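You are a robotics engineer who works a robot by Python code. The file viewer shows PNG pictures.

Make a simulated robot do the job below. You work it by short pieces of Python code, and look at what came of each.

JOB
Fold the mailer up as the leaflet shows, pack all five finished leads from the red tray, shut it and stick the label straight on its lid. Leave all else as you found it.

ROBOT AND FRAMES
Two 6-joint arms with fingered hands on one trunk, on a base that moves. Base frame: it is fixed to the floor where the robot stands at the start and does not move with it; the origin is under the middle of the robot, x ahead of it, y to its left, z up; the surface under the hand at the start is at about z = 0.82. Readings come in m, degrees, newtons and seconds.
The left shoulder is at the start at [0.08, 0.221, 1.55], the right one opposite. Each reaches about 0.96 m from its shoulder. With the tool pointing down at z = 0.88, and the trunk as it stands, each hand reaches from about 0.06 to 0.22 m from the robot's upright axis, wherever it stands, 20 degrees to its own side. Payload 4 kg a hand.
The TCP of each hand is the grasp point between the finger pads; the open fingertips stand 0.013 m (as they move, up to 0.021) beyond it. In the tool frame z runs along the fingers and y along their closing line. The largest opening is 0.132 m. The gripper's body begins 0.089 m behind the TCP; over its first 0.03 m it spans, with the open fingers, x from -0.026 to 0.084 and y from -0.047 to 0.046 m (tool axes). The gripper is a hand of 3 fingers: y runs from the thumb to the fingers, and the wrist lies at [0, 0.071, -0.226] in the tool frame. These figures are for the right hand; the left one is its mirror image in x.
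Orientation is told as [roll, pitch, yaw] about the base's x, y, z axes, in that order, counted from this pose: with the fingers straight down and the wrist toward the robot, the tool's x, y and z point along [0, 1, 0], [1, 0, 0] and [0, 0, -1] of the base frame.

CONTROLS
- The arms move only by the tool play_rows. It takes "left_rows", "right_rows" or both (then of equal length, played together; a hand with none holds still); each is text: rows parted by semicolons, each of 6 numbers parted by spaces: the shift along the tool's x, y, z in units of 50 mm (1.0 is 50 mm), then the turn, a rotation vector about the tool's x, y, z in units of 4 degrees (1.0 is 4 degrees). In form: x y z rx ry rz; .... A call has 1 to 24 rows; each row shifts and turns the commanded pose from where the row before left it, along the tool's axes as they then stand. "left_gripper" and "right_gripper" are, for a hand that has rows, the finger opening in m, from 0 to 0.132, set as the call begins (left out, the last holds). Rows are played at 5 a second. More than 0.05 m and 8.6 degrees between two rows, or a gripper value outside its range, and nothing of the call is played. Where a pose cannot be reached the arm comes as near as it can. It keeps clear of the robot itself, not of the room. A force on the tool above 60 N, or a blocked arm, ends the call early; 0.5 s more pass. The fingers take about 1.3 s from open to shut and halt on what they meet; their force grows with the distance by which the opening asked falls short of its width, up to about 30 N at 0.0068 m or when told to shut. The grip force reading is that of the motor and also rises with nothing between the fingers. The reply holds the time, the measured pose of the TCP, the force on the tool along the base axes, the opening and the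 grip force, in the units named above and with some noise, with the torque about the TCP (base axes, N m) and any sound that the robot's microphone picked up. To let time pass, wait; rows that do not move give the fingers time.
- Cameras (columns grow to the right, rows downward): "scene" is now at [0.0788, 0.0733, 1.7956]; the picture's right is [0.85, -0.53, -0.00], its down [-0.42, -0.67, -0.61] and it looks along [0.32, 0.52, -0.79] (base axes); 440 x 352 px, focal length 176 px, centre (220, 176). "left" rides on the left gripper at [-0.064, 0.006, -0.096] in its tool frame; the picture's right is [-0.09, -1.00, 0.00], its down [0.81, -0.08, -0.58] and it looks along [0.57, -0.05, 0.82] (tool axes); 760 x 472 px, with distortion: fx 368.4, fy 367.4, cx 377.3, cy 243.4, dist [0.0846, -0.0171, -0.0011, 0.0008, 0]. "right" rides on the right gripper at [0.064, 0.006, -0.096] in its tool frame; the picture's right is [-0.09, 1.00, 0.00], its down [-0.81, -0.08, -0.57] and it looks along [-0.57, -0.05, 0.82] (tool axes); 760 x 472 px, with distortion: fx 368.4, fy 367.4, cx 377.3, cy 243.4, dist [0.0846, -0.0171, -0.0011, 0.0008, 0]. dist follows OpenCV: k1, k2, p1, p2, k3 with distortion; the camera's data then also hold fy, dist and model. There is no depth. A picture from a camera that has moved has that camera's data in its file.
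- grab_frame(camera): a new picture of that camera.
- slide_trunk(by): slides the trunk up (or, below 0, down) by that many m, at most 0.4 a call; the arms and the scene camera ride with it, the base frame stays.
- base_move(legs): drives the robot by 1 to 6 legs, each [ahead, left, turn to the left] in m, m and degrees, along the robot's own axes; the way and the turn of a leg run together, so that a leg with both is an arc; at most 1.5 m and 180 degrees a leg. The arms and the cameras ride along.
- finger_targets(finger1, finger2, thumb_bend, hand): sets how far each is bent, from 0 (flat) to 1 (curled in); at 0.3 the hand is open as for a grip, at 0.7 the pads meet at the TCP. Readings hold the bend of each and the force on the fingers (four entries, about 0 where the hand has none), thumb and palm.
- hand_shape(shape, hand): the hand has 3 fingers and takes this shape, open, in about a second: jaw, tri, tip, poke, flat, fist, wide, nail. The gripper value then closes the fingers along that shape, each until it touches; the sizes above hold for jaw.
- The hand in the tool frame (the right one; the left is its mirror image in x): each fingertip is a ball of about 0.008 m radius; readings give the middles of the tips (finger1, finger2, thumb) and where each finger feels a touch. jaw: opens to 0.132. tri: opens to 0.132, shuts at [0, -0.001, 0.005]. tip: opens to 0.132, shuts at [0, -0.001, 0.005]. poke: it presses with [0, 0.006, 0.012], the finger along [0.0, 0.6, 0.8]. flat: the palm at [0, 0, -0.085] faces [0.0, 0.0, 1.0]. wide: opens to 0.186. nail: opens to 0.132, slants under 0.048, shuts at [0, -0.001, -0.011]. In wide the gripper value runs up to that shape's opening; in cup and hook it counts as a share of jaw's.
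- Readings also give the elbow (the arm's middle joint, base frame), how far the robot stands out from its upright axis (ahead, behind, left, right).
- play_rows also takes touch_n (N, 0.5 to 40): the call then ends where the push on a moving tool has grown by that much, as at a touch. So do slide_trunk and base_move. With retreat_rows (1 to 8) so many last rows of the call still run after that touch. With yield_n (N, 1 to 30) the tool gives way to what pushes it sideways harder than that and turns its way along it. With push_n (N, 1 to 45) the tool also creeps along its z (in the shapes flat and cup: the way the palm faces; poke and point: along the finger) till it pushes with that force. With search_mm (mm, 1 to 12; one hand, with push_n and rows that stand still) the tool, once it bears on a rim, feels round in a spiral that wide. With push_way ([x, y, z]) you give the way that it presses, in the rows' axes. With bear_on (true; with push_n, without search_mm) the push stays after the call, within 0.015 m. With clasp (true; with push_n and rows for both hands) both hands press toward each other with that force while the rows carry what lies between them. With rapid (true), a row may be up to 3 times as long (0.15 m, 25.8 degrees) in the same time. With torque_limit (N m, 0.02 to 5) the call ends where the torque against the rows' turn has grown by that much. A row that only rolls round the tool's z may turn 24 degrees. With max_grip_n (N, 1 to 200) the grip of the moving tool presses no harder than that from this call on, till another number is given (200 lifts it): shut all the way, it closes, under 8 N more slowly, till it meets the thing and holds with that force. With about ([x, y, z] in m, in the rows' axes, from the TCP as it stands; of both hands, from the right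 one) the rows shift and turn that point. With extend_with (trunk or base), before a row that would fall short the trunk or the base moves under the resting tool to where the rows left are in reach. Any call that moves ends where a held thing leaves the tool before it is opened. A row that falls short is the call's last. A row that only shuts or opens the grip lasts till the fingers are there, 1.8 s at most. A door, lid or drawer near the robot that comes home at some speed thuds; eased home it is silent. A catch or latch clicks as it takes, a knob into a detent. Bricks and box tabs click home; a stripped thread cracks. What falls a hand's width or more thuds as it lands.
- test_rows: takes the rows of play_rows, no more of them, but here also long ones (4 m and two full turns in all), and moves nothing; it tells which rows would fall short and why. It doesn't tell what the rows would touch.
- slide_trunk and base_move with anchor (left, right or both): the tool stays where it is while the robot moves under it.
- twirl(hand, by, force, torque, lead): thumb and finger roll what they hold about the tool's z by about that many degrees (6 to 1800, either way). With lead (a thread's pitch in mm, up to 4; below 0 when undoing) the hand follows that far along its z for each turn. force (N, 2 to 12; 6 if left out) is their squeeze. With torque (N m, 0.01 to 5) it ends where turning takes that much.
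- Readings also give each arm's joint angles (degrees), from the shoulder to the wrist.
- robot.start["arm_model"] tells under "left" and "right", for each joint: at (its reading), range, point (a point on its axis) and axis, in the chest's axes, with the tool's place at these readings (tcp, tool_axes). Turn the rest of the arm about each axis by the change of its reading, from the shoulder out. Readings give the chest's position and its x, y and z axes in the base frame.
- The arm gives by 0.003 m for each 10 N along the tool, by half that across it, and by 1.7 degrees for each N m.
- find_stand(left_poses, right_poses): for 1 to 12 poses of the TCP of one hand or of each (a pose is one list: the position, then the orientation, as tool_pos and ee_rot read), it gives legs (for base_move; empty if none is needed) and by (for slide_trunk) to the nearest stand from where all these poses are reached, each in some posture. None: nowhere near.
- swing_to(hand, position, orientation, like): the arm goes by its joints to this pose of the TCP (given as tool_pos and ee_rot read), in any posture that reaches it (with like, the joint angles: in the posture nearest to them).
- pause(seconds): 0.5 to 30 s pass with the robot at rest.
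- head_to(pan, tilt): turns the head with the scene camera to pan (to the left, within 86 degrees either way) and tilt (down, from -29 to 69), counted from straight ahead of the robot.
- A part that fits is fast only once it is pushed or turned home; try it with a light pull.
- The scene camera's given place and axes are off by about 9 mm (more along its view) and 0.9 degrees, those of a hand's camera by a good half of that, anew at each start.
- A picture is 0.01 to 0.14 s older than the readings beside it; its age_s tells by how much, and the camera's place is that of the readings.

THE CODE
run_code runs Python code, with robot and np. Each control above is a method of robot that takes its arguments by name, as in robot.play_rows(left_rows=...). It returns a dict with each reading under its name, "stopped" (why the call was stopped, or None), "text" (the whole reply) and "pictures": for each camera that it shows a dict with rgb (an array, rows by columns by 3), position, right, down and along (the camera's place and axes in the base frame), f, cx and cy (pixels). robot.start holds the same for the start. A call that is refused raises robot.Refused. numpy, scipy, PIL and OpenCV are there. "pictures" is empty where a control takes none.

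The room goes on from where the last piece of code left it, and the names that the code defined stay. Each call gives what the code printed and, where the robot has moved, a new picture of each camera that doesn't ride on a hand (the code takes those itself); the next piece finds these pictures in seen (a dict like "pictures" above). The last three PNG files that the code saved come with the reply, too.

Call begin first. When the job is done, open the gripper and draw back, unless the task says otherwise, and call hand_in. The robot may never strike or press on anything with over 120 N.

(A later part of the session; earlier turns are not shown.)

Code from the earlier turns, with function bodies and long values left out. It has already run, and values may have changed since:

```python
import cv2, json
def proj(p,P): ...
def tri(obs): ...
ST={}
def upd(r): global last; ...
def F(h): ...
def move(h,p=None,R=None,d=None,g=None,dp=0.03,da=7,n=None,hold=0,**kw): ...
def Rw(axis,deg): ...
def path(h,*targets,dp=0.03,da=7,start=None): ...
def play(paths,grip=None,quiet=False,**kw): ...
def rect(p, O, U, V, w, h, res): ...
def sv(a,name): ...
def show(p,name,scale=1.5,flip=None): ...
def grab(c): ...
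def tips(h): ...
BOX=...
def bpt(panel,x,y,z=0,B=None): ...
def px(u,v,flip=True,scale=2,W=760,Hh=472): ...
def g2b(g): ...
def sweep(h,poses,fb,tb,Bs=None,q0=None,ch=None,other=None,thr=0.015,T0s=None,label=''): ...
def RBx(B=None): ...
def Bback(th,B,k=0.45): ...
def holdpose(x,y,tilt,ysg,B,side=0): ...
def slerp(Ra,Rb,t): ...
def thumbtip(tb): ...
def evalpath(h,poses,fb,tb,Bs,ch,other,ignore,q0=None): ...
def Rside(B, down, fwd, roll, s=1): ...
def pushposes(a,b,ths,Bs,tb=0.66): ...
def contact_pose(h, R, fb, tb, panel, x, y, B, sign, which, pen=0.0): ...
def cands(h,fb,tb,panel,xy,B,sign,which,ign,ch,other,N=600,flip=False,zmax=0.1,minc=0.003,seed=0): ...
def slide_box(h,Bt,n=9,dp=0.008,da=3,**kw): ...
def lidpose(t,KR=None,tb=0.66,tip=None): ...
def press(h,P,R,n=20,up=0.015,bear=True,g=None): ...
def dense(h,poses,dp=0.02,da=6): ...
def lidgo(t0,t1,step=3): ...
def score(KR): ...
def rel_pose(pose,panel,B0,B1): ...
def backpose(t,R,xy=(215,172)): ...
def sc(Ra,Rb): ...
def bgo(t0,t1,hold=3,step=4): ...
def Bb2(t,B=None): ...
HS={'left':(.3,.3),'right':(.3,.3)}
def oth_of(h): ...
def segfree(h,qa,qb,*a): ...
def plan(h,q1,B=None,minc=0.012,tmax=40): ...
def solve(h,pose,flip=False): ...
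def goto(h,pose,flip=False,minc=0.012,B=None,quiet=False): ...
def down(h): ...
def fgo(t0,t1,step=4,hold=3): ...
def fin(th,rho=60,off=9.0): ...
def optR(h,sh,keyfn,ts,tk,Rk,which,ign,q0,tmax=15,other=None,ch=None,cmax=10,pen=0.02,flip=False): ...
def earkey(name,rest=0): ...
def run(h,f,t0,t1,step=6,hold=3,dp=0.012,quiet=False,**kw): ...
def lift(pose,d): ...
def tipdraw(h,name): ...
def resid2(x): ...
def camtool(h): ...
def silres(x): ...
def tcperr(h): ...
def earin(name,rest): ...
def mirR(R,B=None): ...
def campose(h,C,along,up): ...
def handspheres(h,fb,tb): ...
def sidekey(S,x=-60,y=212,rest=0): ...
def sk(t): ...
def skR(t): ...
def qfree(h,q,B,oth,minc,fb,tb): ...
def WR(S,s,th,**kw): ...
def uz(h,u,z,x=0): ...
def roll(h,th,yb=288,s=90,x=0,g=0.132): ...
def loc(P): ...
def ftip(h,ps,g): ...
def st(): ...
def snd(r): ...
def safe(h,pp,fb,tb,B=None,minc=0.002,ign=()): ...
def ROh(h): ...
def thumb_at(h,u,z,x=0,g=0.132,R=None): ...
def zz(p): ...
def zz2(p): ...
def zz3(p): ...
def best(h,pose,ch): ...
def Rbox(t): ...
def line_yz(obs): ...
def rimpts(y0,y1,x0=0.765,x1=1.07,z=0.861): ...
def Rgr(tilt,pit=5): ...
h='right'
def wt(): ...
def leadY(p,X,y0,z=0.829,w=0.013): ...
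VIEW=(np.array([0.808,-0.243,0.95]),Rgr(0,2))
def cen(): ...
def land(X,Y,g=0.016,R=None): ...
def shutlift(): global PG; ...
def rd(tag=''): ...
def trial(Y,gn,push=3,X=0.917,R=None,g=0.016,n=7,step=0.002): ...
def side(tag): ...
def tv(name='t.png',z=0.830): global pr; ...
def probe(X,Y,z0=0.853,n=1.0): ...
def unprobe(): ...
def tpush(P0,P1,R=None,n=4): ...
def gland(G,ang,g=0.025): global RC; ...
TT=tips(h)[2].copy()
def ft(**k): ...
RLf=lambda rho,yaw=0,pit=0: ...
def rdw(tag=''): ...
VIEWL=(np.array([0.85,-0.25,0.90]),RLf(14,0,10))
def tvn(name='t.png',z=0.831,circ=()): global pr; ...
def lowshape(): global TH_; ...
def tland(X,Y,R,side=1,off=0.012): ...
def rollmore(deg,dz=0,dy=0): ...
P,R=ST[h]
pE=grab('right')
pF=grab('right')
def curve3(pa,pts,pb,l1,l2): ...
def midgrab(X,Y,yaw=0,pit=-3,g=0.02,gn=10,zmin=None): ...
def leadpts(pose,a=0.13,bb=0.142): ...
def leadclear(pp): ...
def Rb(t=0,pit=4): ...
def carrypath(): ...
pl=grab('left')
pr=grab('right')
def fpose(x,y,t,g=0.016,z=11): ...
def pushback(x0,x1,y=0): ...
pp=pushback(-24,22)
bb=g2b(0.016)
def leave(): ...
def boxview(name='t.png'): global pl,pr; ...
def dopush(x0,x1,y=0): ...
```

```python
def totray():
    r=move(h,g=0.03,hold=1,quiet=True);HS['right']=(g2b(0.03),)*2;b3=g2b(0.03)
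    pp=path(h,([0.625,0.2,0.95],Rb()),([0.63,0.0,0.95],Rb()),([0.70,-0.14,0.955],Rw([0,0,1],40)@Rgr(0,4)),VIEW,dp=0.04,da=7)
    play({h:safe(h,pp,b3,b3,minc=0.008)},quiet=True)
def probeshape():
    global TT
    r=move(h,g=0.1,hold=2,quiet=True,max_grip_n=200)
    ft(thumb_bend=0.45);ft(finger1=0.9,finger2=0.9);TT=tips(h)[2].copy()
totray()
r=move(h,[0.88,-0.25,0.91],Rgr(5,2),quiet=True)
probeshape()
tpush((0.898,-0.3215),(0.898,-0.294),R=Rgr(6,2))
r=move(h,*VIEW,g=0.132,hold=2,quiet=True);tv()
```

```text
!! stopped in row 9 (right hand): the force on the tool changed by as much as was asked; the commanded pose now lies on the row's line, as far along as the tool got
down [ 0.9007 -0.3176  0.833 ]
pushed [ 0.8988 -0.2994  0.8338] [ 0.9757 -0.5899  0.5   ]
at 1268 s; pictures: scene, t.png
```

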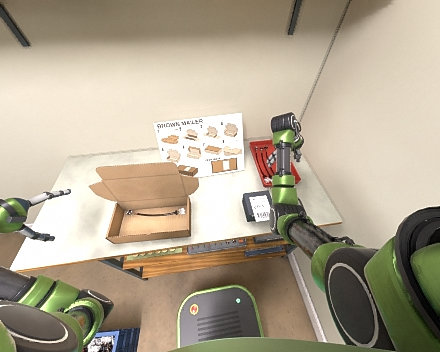

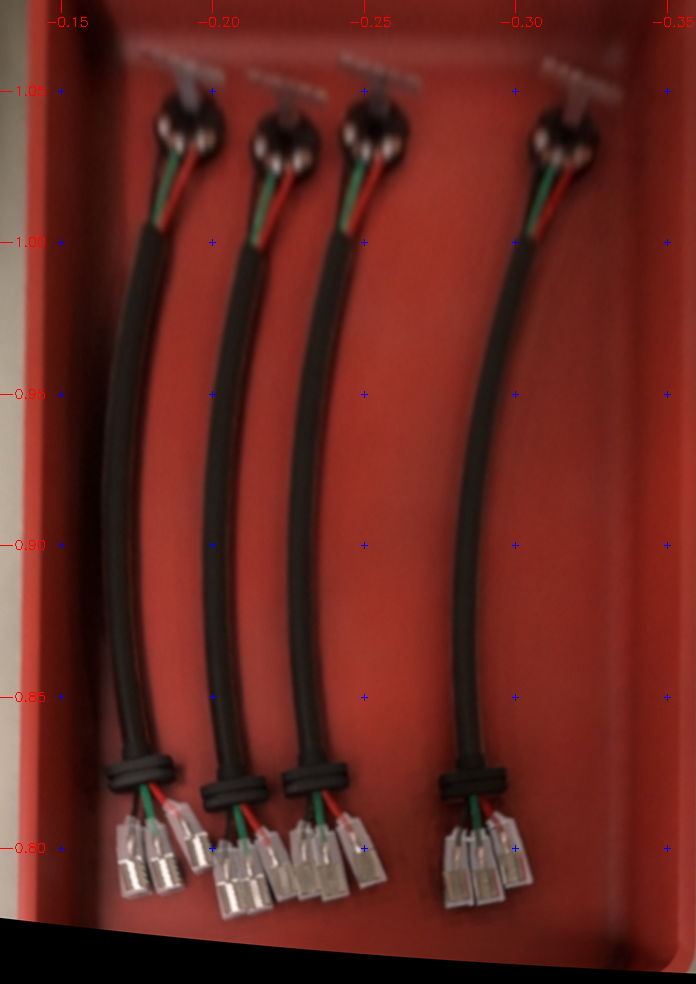

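```python
def toL():
    r=move(h,g=0.03,hold=3,quiet=True);HS['right']=(g2b(0.03),)*2
    goto(h,(np.array([0.86,-0.255,0.93]),RLf(20,0,16)),quiet=True)
def toR():
    r=move(h,g=0.03,hold=1,quiet=True,max_grip_n=200);HS['right']=(g2b(0.03),)*2
    goto(h,(np.array([0.80,-0.235,0.96]),Rgr(0,5)),quiet=True)
def sep():
    T=tips(h);return np.hypot(*(T[:2,1:].mean(0)-T[2,1:]))*1000
def pinched():
    tc=last.get('right_touch')
    if not tc or tc[2] is None: return False
    T=tips(h);R=ST[h][1];d=R@(np.array(tc[2])-T[2])
    return sep()<21.8 and np.linalg.norm(d)<0.012 and last['right_finger forces'][4]>1.5
def lowpinch(X,Y,yaw,rho=27):
    lowshape();ft(finger1=0.56,finger2=0.56)
    tland(X,Y,RLf(rho,yaw))
    r=move(h,hold=1,max_grip_n=5,quiet=True)
    for i in range(3):
        ft(finger1=0.66,finger2=0.66);rdw('shut');print('sep %.1f'%sep(),last['right_gripper_force'])
        if pinched(): return True
        rollmore(-2,dy=-0.0005);rdw('rolled')
    return False
toL();print(lowpinch(0.866,-0.2835,1))
pr=grab('right');show(pr,'r.png',2)
```

```text
right n 29 min [ 0.8215 -0.2659  0.9284] max [ 0.9287 -0.2207  0.9677]
[[0.0337, 0.005], [0.0338, 0.0055], [0.0074, -0.0053]]
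!! stopped in row 10 (right hand): the force on the tool changed by as much as was asked; the commanded pose now lies on the row's line, as far along as the tool got
landed tips [[877.6, -298.0, 836.8], [854.2, -297.7, 835.5], [866.1, -271.8, 832.8]] touch [None, None, [864.7, -232.3, 832.0]] ff [0.0, 0.0, 0.0, 0.0, 0.8] F [-0.8 -0.3  1.7]
shut tips [[879.0, -292.2, 834.0], [855.0, -292.6, 833.1], [866.6, -270.6, 835.3]] touch [[879.2, -285.3, 832.3], [855.2, -287.1, 830.9], [866.1, -278.6, 831.2]] ff [1.0, 1.1, 0.1, 0.0, 1.9] F [ 0.3 -1.3  2.5]
sep 21.8 2.4
rolled tips [[880.1, -291.5, 835.0], [855.5, -292.4, 834.9], [867.5, -270.1, 834.9]] touch [[880.1, -286.0, 832.2], [857.0, -284.9, 831.6], [865.9, -230.5, 833.1]] ff [1.0, 1.4, 0.0, 0.0, 6.0] F [-0.3 -1.2  2.4]
shut tips [[880.0, -291.5, 834.1], [855.6, -290.5, 835.6], [867.5, -270.4, 835.0]] touch [[879.4, -286.2, 831.8], [856.3, -285.5, 831.0], [866.5, -230.5, 833.7]] ff [1.1, 1.4, 0.1, 0.0, 6.1] F [ 0.6 -1.   3.6]
sep 20.6 3.9
rolled tips [[879.8, -291.7, 836.3], [855.4, -290.7, 837.6], [867.3, -270.6, 836.4]] touch [[879.1, -286.0, 833.8], [856.5, -285.7, 833.4], [866.9, -230.8, 832.8]] ff [1.1, 1.7, 0.0, 0.1, 9.0] F [ 1.8 -0.2  6.1]
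shut tips [[879.6, -291.9, 836.4], [855.2, -290.8, 837.7], [867.1, -270.8, 836.5]] touch [[879.2, -285.7, 833.7], [856.4, -285.4, 833.5], [867.0, -230.5, 834.2]] ff [1.7, 1.4, 0.0, 0.0, 9.3] F [1.5 0.  6.5]
sep 20.6 6.6
rolled tips [[879.3, -291.9, 838.1], [855.0, -290.7, 839.4], [866.9, -270.7, 837.6]] touch [[878.3, -286.2, 835.2], [856.2, -286.2, 834.7], [866.5, -232.2, 833.3]] ff [1.9, 2.0, 0.1, 0.0, 13.2] F [ 0.5 -0.5  8.8]
False
at 1292 s; pictures: scene, r.png
```

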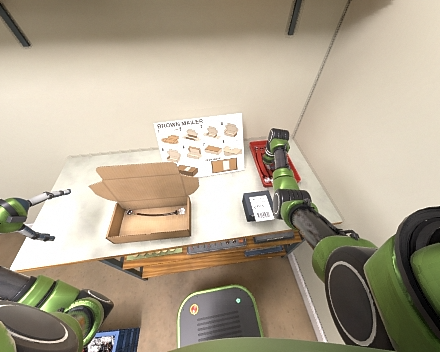

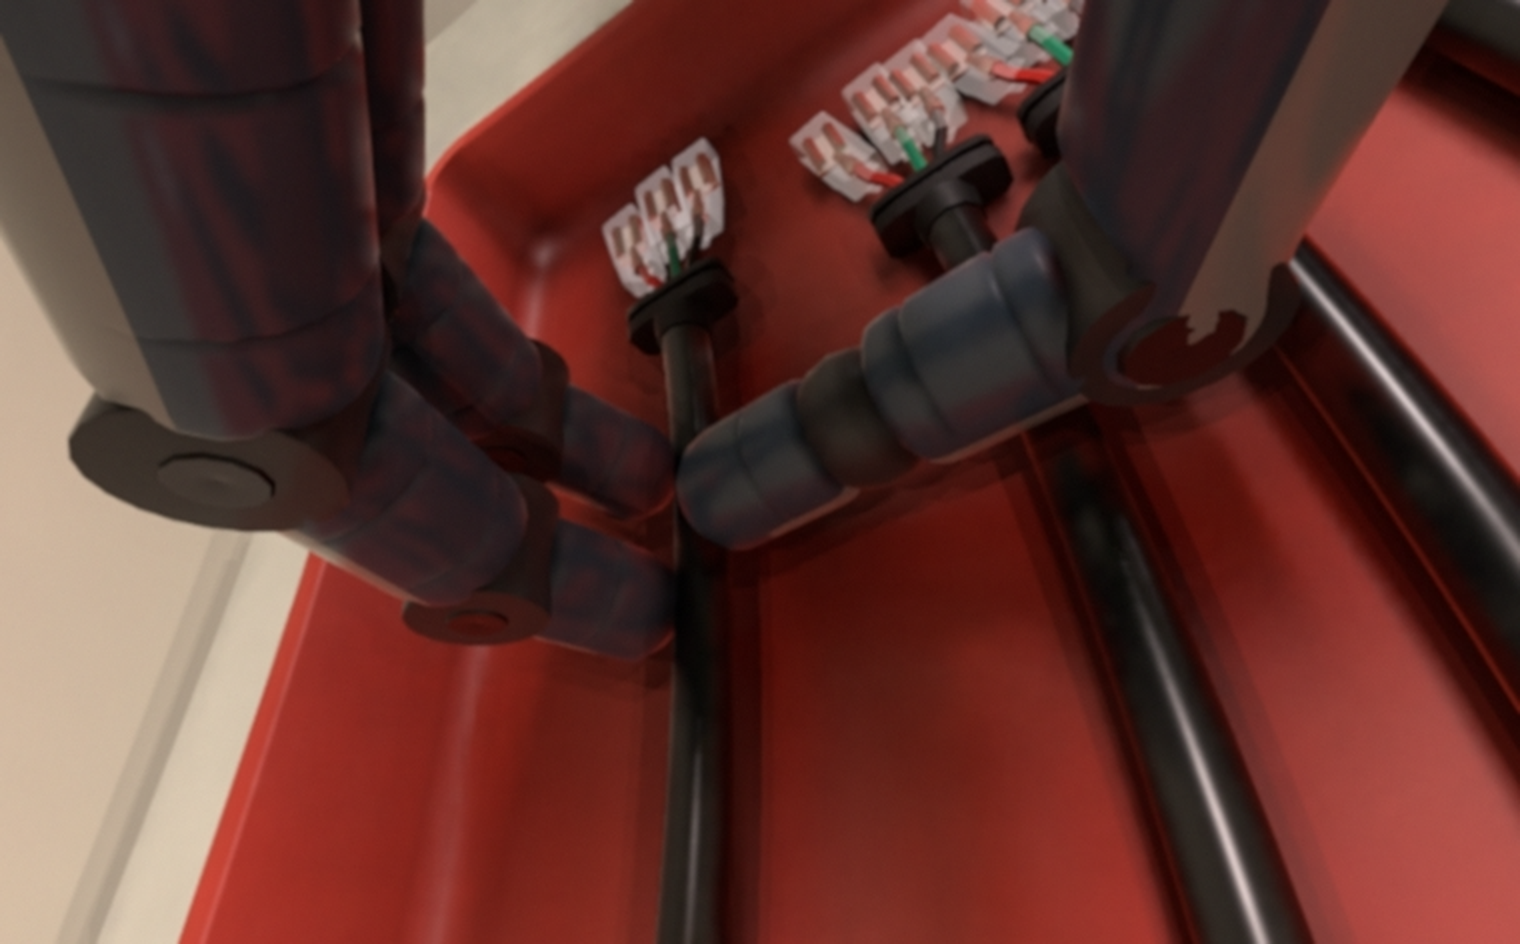

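```python
def torim(xtip,dy=0.003):
    P,R=ST[h];zt=wt()[:2,2].mean();up=0.8655-zt;pull=0.749-xtip+0.003
    n=int(np.ceil(up/0.006))
    pp=[(P+[0,0,up*(i+1)/n],R) for i in range(n)]+[(P+np.array([pull*k,dy*k,up]),R) for k in (0.25,0.5,0.75,1)]+[(P+np.array([pull,dy,up-d]),R) for d in (0.004,0.0075)]
    r=play({h:pp},quiet=True);rdw('rim');return r
def release():
    ft(finger1=0.52,finger2=0.52)
    P,R=ST[h]
    r=play({h:[(P+[0,0.004,0.001],R),(P+[0.005,0.005,0.012],R),(P+[0.02,0.005,0.03],Rw([0,1,0],-5)@R)]},quiet=True)
    r=move(h,VIEWL[0]+[0.02,0,0.03],Rw([0,1,0],-6)@VIEWL[1],quiet=True)
r=torim(0.780)
pr=grab('right');show(pr,'r.png',2)
```

```text
rim tips [[848.7, -286.4, 852.9], [825.0, -287.5, 853.8], [837.2, -267.5, 853.0]] touch [[849.4, -282.5, 848.7], [825.4, -283.0, 850.2], [833.7, -274.5, 846.4]] ff [0.8, 1.4, 0.0, 0.0, 1.5] F [-0.2 -0.3  1.1]
at 1295 s; pictures: scene, r.png
```

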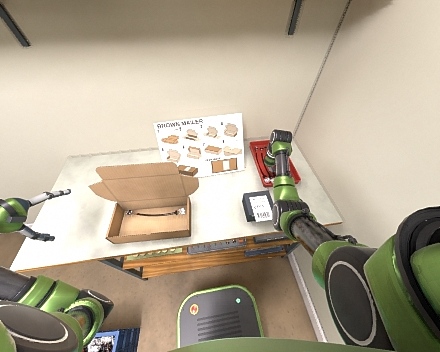

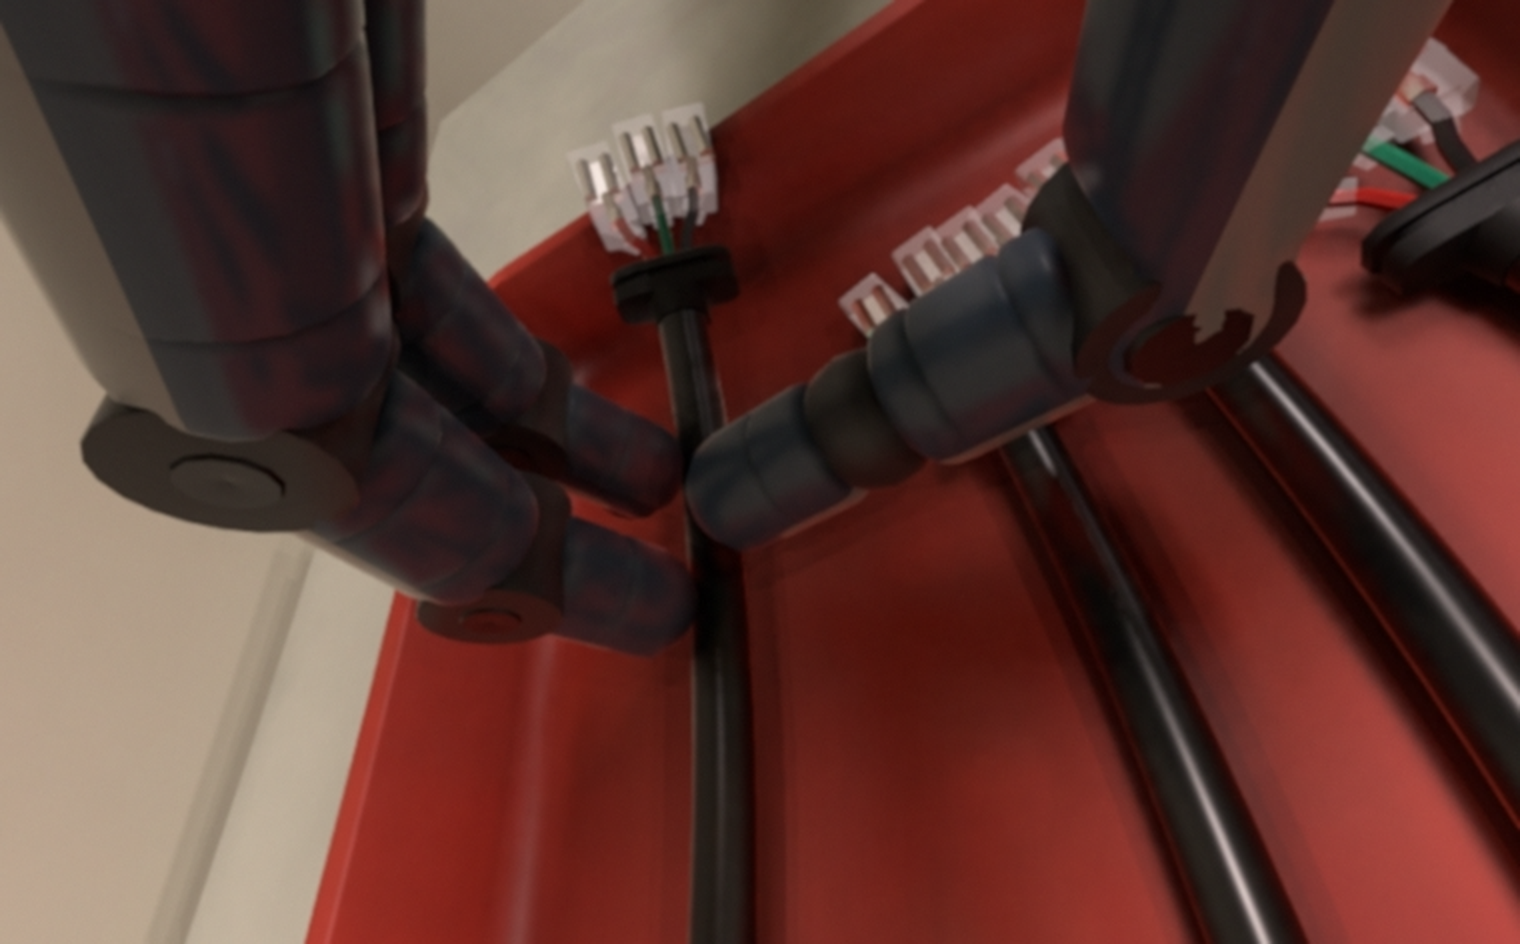

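```python
def twoviews():
    global pE,pF
    r=move(h,[0.80,-0.235,0.96],Rgr(0,5),g=0.132,hold=4,quiet=True);pE=grab('right')
    r=move(h,[0.81,-0.31,0.96],Rgr(-10,5),hold=2,quiet=True);pF=grab('right')
    show(pE,'r.png',2);show(pF,'r2.png',2)
from scipy.ndimage import map_coordinates, gaussian_filter
def darkness(p): 
    a=p['rgb'].astype(float);return gaussian_filter(((a[...,0]-a[...,1])<14)&(a.sum(2)<260),0.01)*1.0
def findsleeve(Y0,Xs=(0.84,0.855,0.87,0.885,0.90,0.92),w=0.02):
    D=[gaussian_filter(darkness(p),2.0) for p in (pE,pF)];out=[]
    for X in Xs:
        ys,zs=np.meshgrid(np.arange(Y0-w,Y0+w,0.0003),np.arange(0.825,0.855,0.0003));P=np.stack([np.full(ys.size,X),ys.ravel(),zs.ravel()],1)
        s=1
        for p,d in zip((pE,pF),D):
            uv=proj(p,P);s=s*map_coordinates(d,[uv[:,1],uv[:,0]],order=1)
        wgt=np.maximum(s-0.7*s.max(),0);out.append((P*wgt[:,None]).sum(0)/wgt.sum())
    return np.array(out).round(4)
release();toR();twoviews();print(findsleeve(-0.282))
```

```text
right n 30 min [ 0.8034 -0.2632  0.9314] max [ 0.9315 -0.213   0.9734]
[[ 0.84   -0.2798  0.8501]
 [ 0.855  -0.2819  0.8471]
 [ 0.87   -0.2842  0.8447]
 [ 0.885  -0.2863  0.8422]
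 [ 0.9    -0.2888  0.8412]
 [ 0.92   -0.292   0.8397]]
at 1310 s; pictures: scene, r.png, r2.png
```

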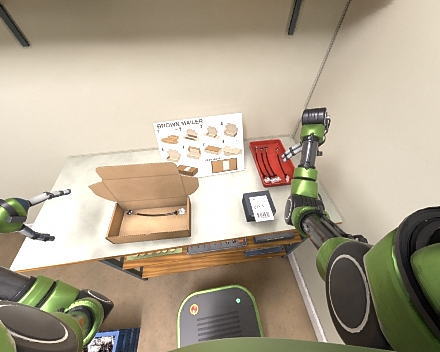

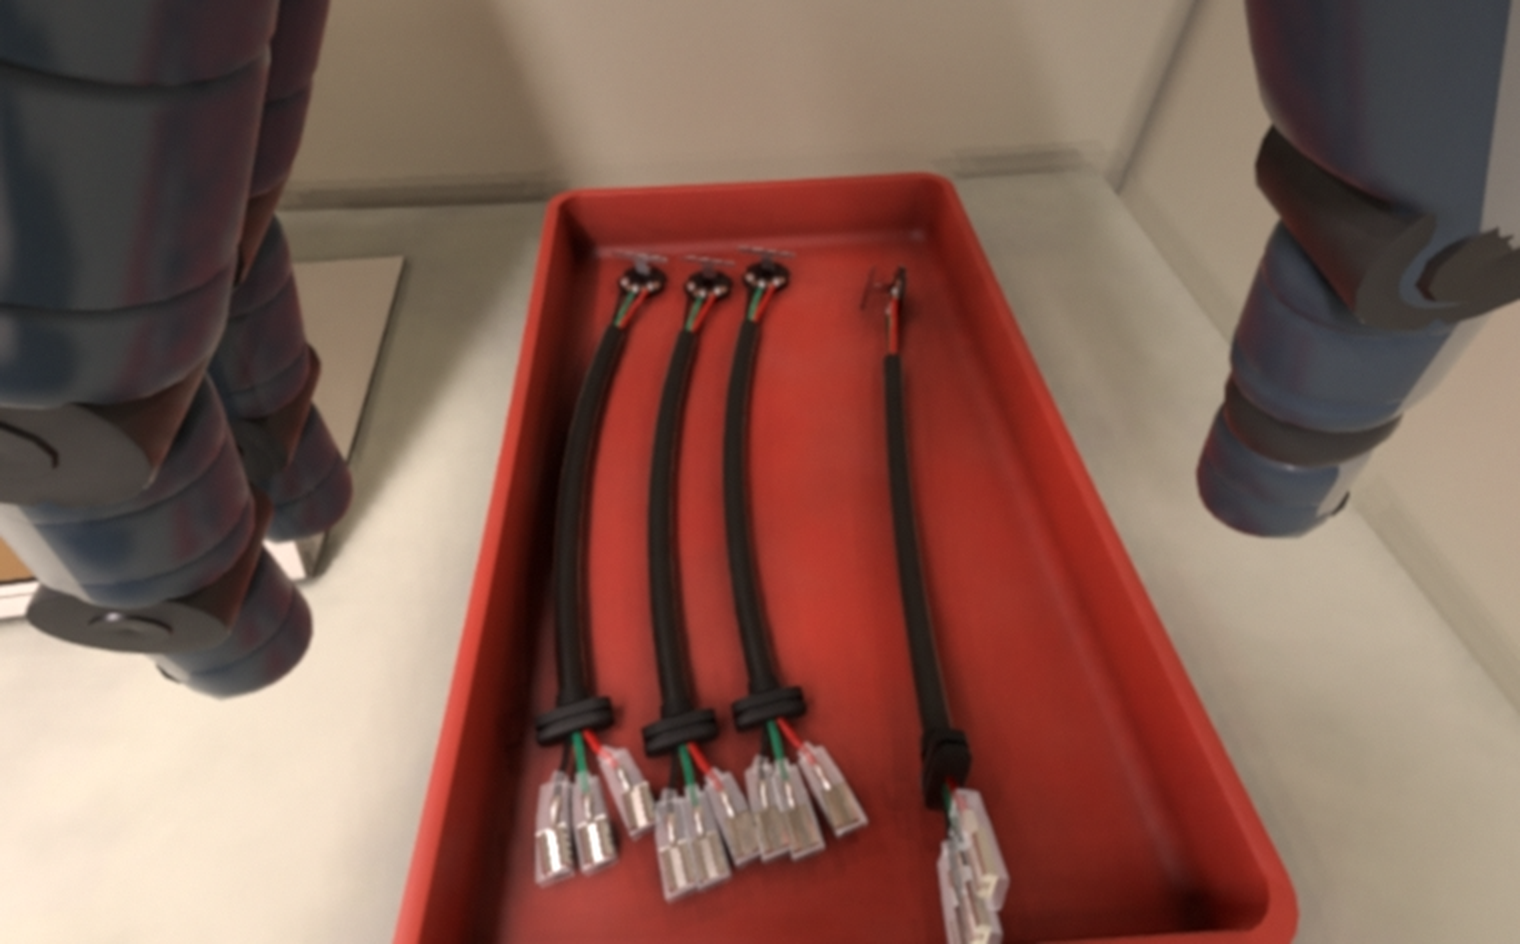

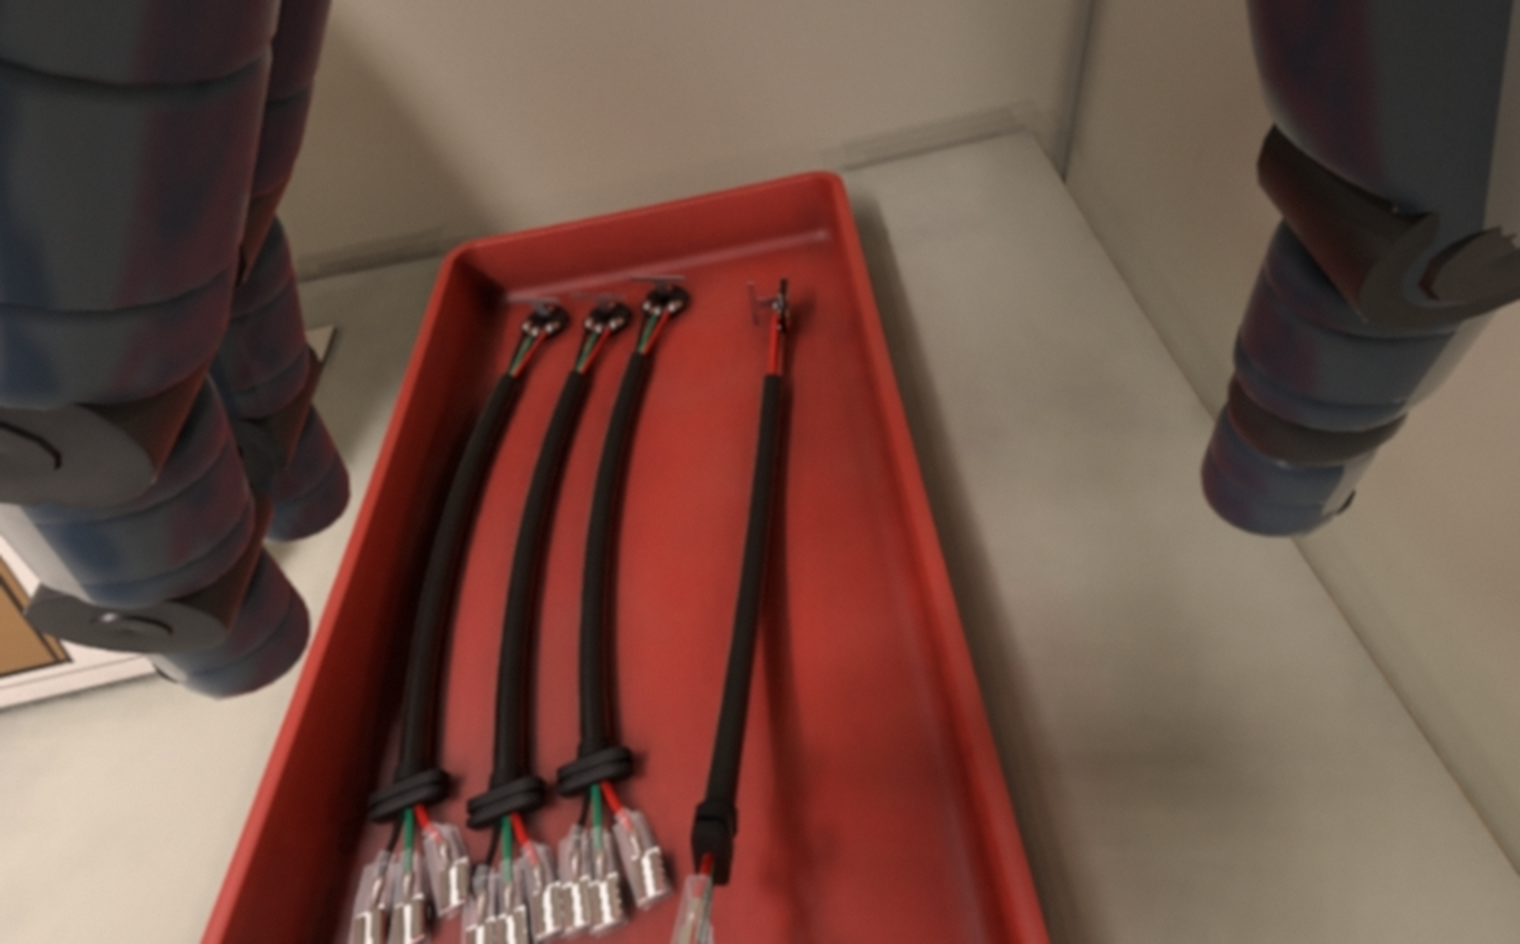

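```python
midgrab(0.877,-0.2852,yaw=-8.4)
pr=grab('right');show(pr,'r.png',1.5)
```

```text
!! stopped in row 10 (right hand): the force on the tool changed by as much as was asked; the commanded pose now lies on the row's line, as far along as the tool got
landed tips [[868.3, -266.0, 835.6], [892.2, -269.8, 835.5], [874.9, -304.3, 835.3]] touch [None, None, [878.0, -307.4, 824.2]] ff [0.0, 0.0, 0.1, 0.1, 0.5] F [0.6 0.2 1.5]
shut tips [[868.6, -273.6, 836.3], [892.4, -277.6, 834.6], [877.3, -296.0, 837.0]] touch [[868.0, -279.6, 836.9], [889.8, -283.8, 834.3], [878.4, -289.5, 836.0]] ff [5.2, 5.2, 0.1, 0.0, 10.4] F [-1.1 -0.2 -0.7]
9.7
0 tips [[867.4, -273.8, 842.4], [891.1, -277.8, 840.7], [875.5, -295.9, 841.4]] touch [[866.6, -279.8, 842.9], [888.9, -283.1, 840.4], [876.6, -290.1, 842.1]] ff [5.2, 5.1, 0.0, 0.0, 10.4] F [-0.5  0.5 -1.2]
1 tips [[868.5, -273.6, 848.1], [892.3, -277.6, 846.4], [876.6, -295.7, 847.1]] touch [[868.1, -279.0, 848.8], [890.4, -282.9, 846.3], [878.0, -290.5, 847.3]] ff [5.1, 5.1, 0.1, 0.0, 10.2] F [ 0.2 -0.1 -0.3]
2 tips [[868.8, -273.2, 854.2], [892.5, -277.1, 852.5], [876.9, -295.3, 853.3]] touch [[868.5, -279.5, 855.0], [890.8, -282.6, 852.1], [877.4, -289.5, 854.2]] ff [5.2, 5.0, 0.1, 0.0, 10.1] F [-0.2 -0.4  0.1]
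at 1321 s; pictures: scene, r.png
```

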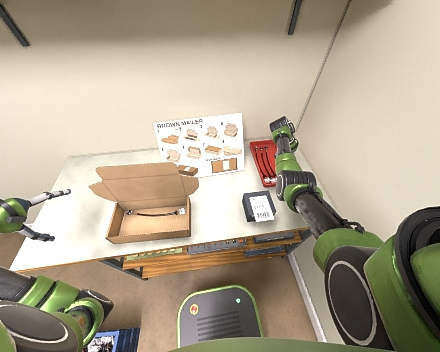

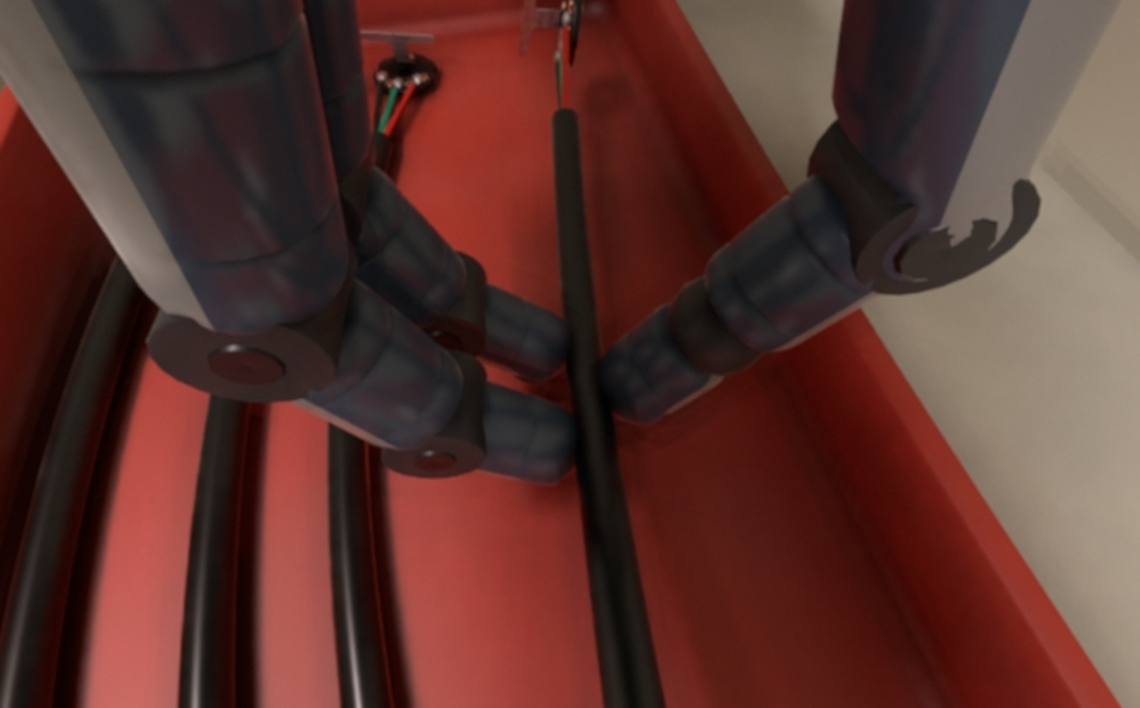

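```python
import inspect
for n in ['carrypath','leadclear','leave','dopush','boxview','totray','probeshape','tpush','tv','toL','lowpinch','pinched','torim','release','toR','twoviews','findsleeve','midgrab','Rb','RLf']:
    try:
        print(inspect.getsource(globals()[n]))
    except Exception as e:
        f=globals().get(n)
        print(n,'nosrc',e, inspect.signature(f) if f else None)
print(h); print(st())
```

```text
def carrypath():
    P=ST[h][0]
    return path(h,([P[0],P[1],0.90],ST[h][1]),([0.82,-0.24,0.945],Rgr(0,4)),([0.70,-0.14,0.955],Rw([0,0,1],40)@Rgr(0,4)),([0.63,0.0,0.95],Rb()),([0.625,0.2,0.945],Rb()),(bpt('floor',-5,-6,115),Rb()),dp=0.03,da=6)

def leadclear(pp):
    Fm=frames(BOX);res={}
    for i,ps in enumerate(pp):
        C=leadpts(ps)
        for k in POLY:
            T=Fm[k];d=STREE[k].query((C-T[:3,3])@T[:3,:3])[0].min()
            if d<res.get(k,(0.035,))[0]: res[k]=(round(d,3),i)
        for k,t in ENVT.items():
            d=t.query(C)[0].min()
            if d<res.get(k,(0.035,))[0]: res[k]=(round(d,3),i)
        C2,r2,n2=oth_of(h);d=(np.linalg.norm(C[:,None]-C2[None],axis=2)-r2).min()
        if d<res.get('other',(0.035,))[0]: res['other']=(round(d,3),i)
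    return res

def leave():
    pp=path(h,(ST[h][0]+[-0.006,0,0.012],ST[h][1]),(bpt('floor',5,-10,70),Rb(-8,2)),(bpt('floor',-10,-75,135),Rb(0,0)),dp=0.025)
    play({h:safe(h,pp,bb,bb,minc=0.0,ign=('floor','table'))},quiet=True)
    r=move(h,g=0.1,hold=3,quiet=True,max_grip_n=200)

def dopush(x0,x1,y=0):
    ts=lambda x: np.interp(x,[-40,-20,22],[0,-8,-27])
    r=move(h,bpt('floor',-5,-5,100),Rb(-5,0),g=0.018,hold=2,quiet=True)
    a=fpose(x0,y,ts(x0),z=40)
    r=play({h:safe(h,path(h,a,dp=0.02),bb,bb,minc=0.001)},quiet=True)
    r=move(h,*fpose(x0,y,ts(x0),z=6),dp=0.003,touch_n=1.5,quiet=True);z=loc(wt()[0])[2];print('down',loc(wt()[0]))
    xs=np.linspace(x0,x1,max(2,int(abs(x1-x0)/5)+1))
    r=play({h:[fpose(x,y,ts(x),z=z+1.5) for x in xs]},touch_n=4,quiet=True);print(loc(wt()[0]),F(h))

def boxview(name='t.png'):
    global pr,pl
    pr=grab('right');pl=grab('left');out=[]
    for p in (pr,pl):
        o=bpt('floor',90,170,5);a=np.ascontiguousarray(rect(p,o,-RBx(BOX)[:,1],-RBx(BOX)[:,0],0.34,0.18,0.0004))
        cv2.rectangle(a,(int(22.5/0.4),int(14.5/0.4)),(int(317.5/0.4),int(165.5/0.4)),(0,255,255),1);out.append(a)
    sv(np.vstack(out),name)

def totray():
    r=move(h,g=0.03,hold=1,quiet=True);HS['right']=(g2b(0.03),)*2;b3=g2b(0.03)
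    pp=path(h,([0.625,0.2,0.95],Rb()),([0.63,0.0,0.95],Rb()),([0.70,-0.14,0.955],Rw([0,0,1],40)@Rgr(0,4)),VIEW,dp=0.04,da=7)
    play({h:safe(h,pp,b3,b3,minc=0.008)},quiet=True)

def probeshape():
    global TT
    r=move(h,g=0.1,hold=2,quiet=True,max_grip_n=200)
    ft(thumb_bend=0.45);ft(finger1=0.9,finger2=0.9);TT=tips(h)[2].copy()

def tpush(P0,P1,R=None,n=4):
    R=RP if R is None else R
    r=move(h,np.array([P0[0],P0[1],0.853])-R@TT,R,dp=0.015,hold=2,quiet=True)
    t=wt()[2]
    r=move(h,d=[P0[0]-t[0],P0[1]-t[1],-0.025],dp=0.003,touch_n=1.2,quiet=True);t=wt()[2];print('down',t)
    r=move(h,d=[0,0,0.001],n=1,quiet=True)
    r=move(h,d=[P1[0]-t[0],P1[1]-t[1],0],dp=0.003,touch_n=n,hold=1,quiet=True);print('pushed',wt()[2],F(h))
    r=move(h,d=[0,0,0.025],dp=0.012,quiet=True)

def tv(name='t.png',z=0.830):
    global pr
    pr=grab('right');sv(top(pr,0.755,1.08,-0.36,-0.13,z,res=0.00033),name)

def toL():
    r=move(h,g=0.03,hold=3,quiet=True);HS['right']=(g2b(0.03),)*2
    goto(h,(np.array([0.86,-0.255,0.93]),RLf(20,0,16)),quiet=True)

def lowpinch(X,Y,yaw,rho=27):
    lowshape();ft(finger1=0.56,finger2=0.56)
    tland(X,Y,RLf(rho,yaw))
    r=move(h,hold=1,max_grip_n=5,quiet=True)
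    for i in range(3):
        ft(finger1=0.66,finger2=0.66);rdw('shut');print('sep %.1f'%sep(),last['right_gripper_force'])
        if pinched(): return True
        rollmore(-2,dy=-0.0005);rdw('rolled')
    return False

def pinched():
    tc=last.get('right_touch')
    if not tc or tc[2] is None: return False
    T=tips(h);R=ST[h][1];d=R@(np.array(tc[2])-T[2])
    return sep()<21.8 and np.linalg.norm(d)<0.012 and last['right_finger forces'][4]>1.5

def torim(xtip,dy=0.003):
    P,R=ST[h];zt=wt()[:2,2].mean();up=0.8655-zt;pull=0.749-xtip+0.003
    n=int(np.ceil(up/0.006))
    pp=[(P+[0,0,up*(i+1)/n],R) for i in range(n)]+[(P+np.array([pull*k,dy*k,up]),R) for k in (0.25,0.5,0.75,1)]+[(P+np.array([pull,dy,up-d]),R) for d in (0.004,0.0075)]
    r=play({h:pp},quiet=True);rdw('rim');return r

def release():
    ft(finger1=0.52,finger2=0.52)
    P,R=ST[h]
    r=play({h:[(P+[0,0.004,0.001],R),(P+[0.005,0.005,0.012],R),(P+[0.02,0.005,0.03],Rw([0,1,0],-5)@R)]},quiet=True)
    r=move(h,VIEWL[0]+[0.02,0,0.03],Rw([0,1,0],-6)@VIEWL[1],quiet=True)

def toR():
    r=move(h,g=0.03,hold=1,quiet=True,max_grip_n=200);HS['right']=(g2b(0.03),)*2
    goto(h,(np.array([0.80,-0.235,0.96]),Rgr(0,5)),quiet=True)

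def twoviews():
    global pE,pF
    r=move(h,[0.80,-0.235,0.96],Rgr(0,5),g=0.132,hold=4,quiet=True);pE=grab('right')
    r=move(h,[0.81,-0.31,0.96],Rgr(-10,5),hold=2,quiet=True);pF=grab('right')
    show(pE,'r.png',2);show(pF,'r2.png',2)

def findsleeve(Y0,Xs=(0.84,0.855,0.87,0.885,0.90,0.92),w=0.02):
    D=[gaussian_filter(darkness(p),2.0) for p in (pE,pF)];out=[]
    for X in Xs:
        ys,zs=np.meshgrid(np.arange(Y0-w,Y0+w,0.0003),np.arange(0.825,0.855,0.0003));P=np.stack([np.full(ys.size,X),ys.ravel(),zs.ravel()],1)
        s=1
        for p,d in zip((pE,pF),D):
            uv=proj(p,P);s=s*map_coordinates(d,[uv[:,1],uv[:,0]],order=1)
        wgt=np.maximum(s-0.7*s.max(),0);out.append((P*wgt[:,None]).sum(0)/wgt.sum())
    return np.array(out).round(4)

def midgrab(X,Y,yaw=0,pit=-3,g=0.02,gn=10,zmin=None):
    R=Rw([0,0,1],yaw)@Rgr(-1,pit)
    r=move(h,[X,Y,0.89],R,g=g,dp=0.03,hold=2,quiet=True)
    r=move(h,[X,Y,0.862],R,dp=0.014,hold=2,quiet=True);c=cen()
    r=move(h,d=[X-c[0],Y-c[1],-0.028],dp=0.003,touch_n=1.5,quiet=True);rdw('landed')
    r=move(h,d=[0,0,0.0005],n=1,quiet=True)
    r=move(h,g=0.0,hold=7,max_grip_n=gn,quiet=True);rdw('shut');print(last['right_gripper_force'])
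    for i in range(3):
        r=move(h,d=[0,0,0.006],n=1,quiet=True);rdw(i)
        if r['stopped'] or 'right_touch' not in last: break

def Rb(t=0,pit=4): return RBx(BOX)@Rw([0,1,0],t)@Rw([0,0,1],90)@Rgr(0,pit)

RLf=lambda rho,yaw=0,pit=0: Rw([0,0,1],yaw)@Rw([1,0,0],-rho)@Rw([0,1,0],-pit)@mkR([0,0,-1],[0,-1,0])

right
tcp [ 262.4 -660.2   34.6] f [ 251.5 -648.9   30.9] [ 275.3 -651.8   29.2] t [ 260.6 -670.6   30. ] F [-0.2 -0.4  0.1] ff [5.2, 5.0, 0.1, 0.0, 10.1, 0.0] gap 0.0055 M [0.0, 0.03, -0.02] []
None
at 1321 s; pictures: none, as the robot has not moved
```

```python
pp=carrypath(); print(len(pp)); print(leadclear(pp))
bb=g2b(0.005)
print(sweep(h,pp,bb,bb,[BOX]*len(pp),other=oth_of(h)))
```

```text
34
{'tray': (np.float64(0.033), 0)}
 right q [14, 51, 44, -39, -93, -99] -> [-54, 30, 92, -31, -94, -131] margin 3 minq2 1 bad [] | 
[ -53.8887   29.8477   91.7806  -30.7857  -93.7529 -131.4114]
at 1321 s; pictures: none, as the robot has not moved
```

```python
r=play({h:pp},quiet=True); print(r['stopped']); st()
pr=grab('right');pl=grab('left');show(pr,'r.png',2);show(pl,'l.png',2)
```

```text
None
tcp [ -6.3  -8.7 116.3] f [-16.4 -20.2 110.9] [-15.2   4.1 112. ] t [  4.3  -8.9 111.8] F [1.7 0.1 0.4] ff [4.8, 4.9, 0.0, 0.0, 9.8, 0.1] gap 0.0043 M [-0.02, -0.02, -0.02] []
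at 1330 s; pictures: scene, r.png, l.png
```

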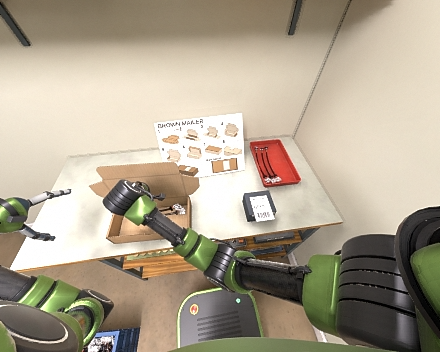

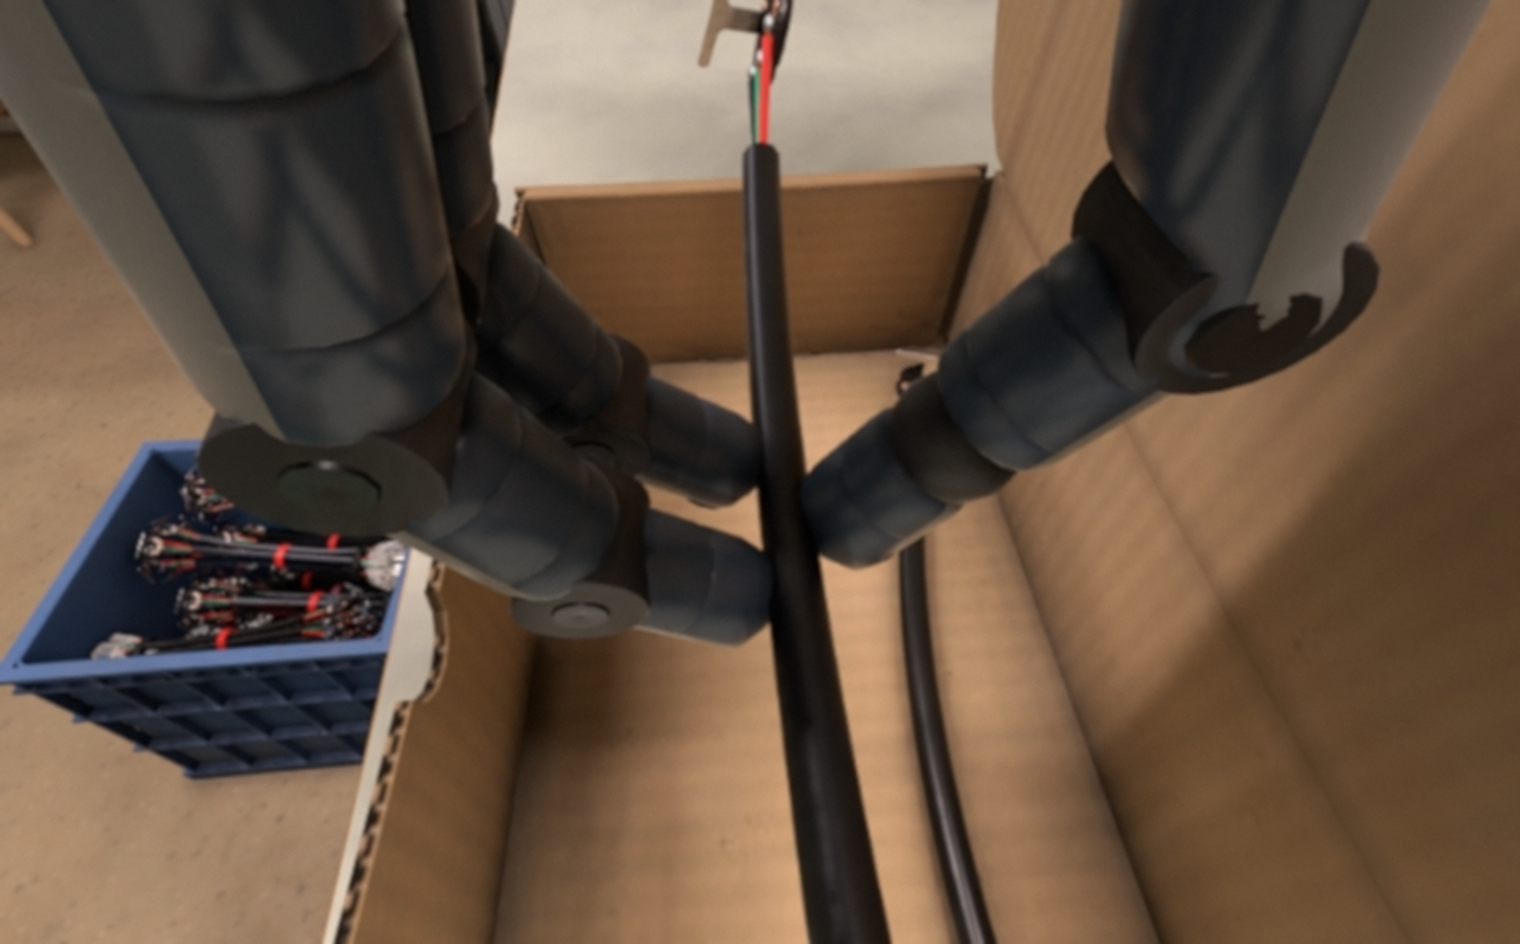

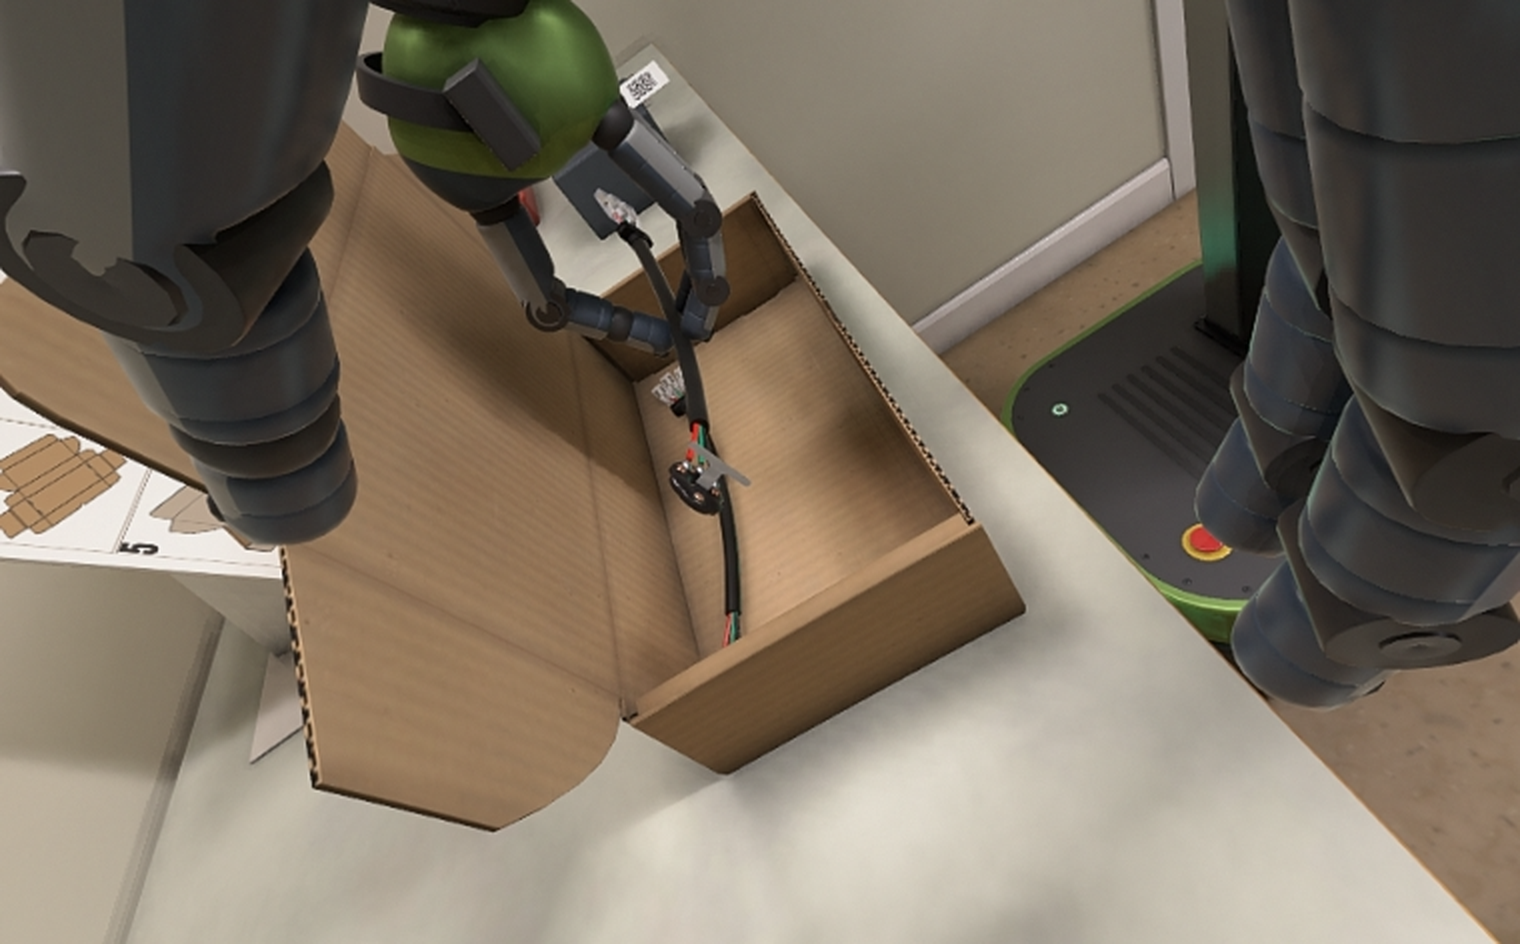

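```python
print(tri(pr,px(762,146),pl,px(697,425)) if False else '')
```

```text
at 1330 s; pictures: none, as the robot has not moved
```

```python
fr=show(pr,'r.png',1);fl=show(pl,'l.png',1);print(fr,fl)
P,e=tri([(pr,px(762,146,flip=fr)),(pl,px(697,425,flip=fl))]);print(loc(P),e)
P,e=tri([(pr,px(703,66,flip=fr)),(pl,px(750,484,flip=fl))]);print(loc(P),e)
import os;os.remove('r.png');os.remove('l.png')
```

```text
True True
Traceback (most recent call last):
  File "code217", line 2, in <module>
    P,e=tri([(pr,px(762,146,flip=fr)),(pl,px(697,425,flip=fl))]);print(loc(P),e)
        ~~~^^^^^^^^^^^^^^^^^^^^^^^^^^^^^^^^^^^^^^^^^^^^^^^^^^^^^
  File "code2", line 26, in tri
    rs=[ray(*o) for o in obs]
        ~~~^^^^
TypeError: ray() missing 1 required positional argument: 'v'
at 1330 s; pictures: r.png, l.png
```

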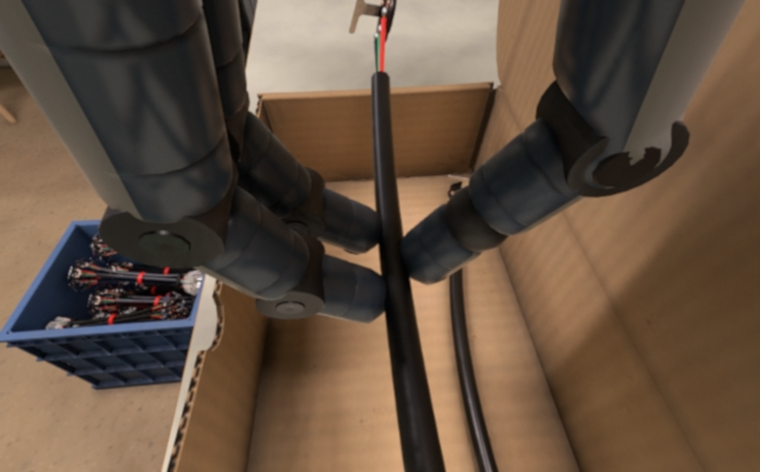

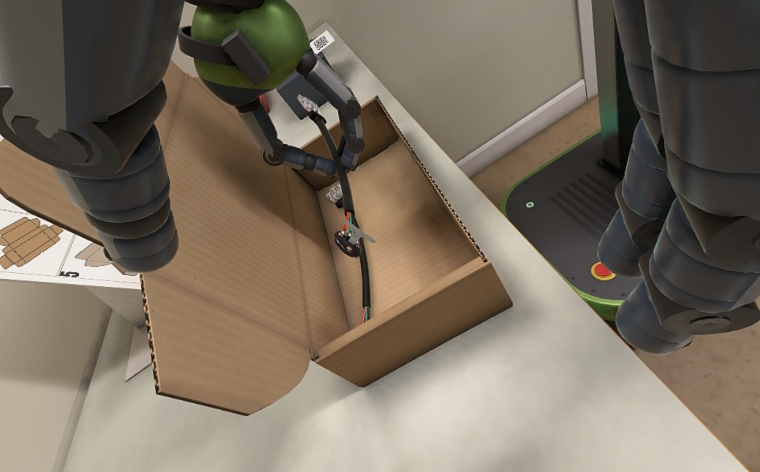

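```python
P,e=tri([(pr,*px(762,146,flip=fr)),(pl,*px(697,425,flip=fl))]);print(loc(P),e)
P,e=tri([(pr,*px(703,66,flip=fr)),(pl,*px(750,484,flip=fl))]);print(loc(P),e)
```

```text
[ -3.1  82.3 123.5] [0.0014, 0.0014]
[-14.5 125.5 121.5] [0.0013, 0.0013]
at 1330 s; pictures: none, as the robot has not moved
```

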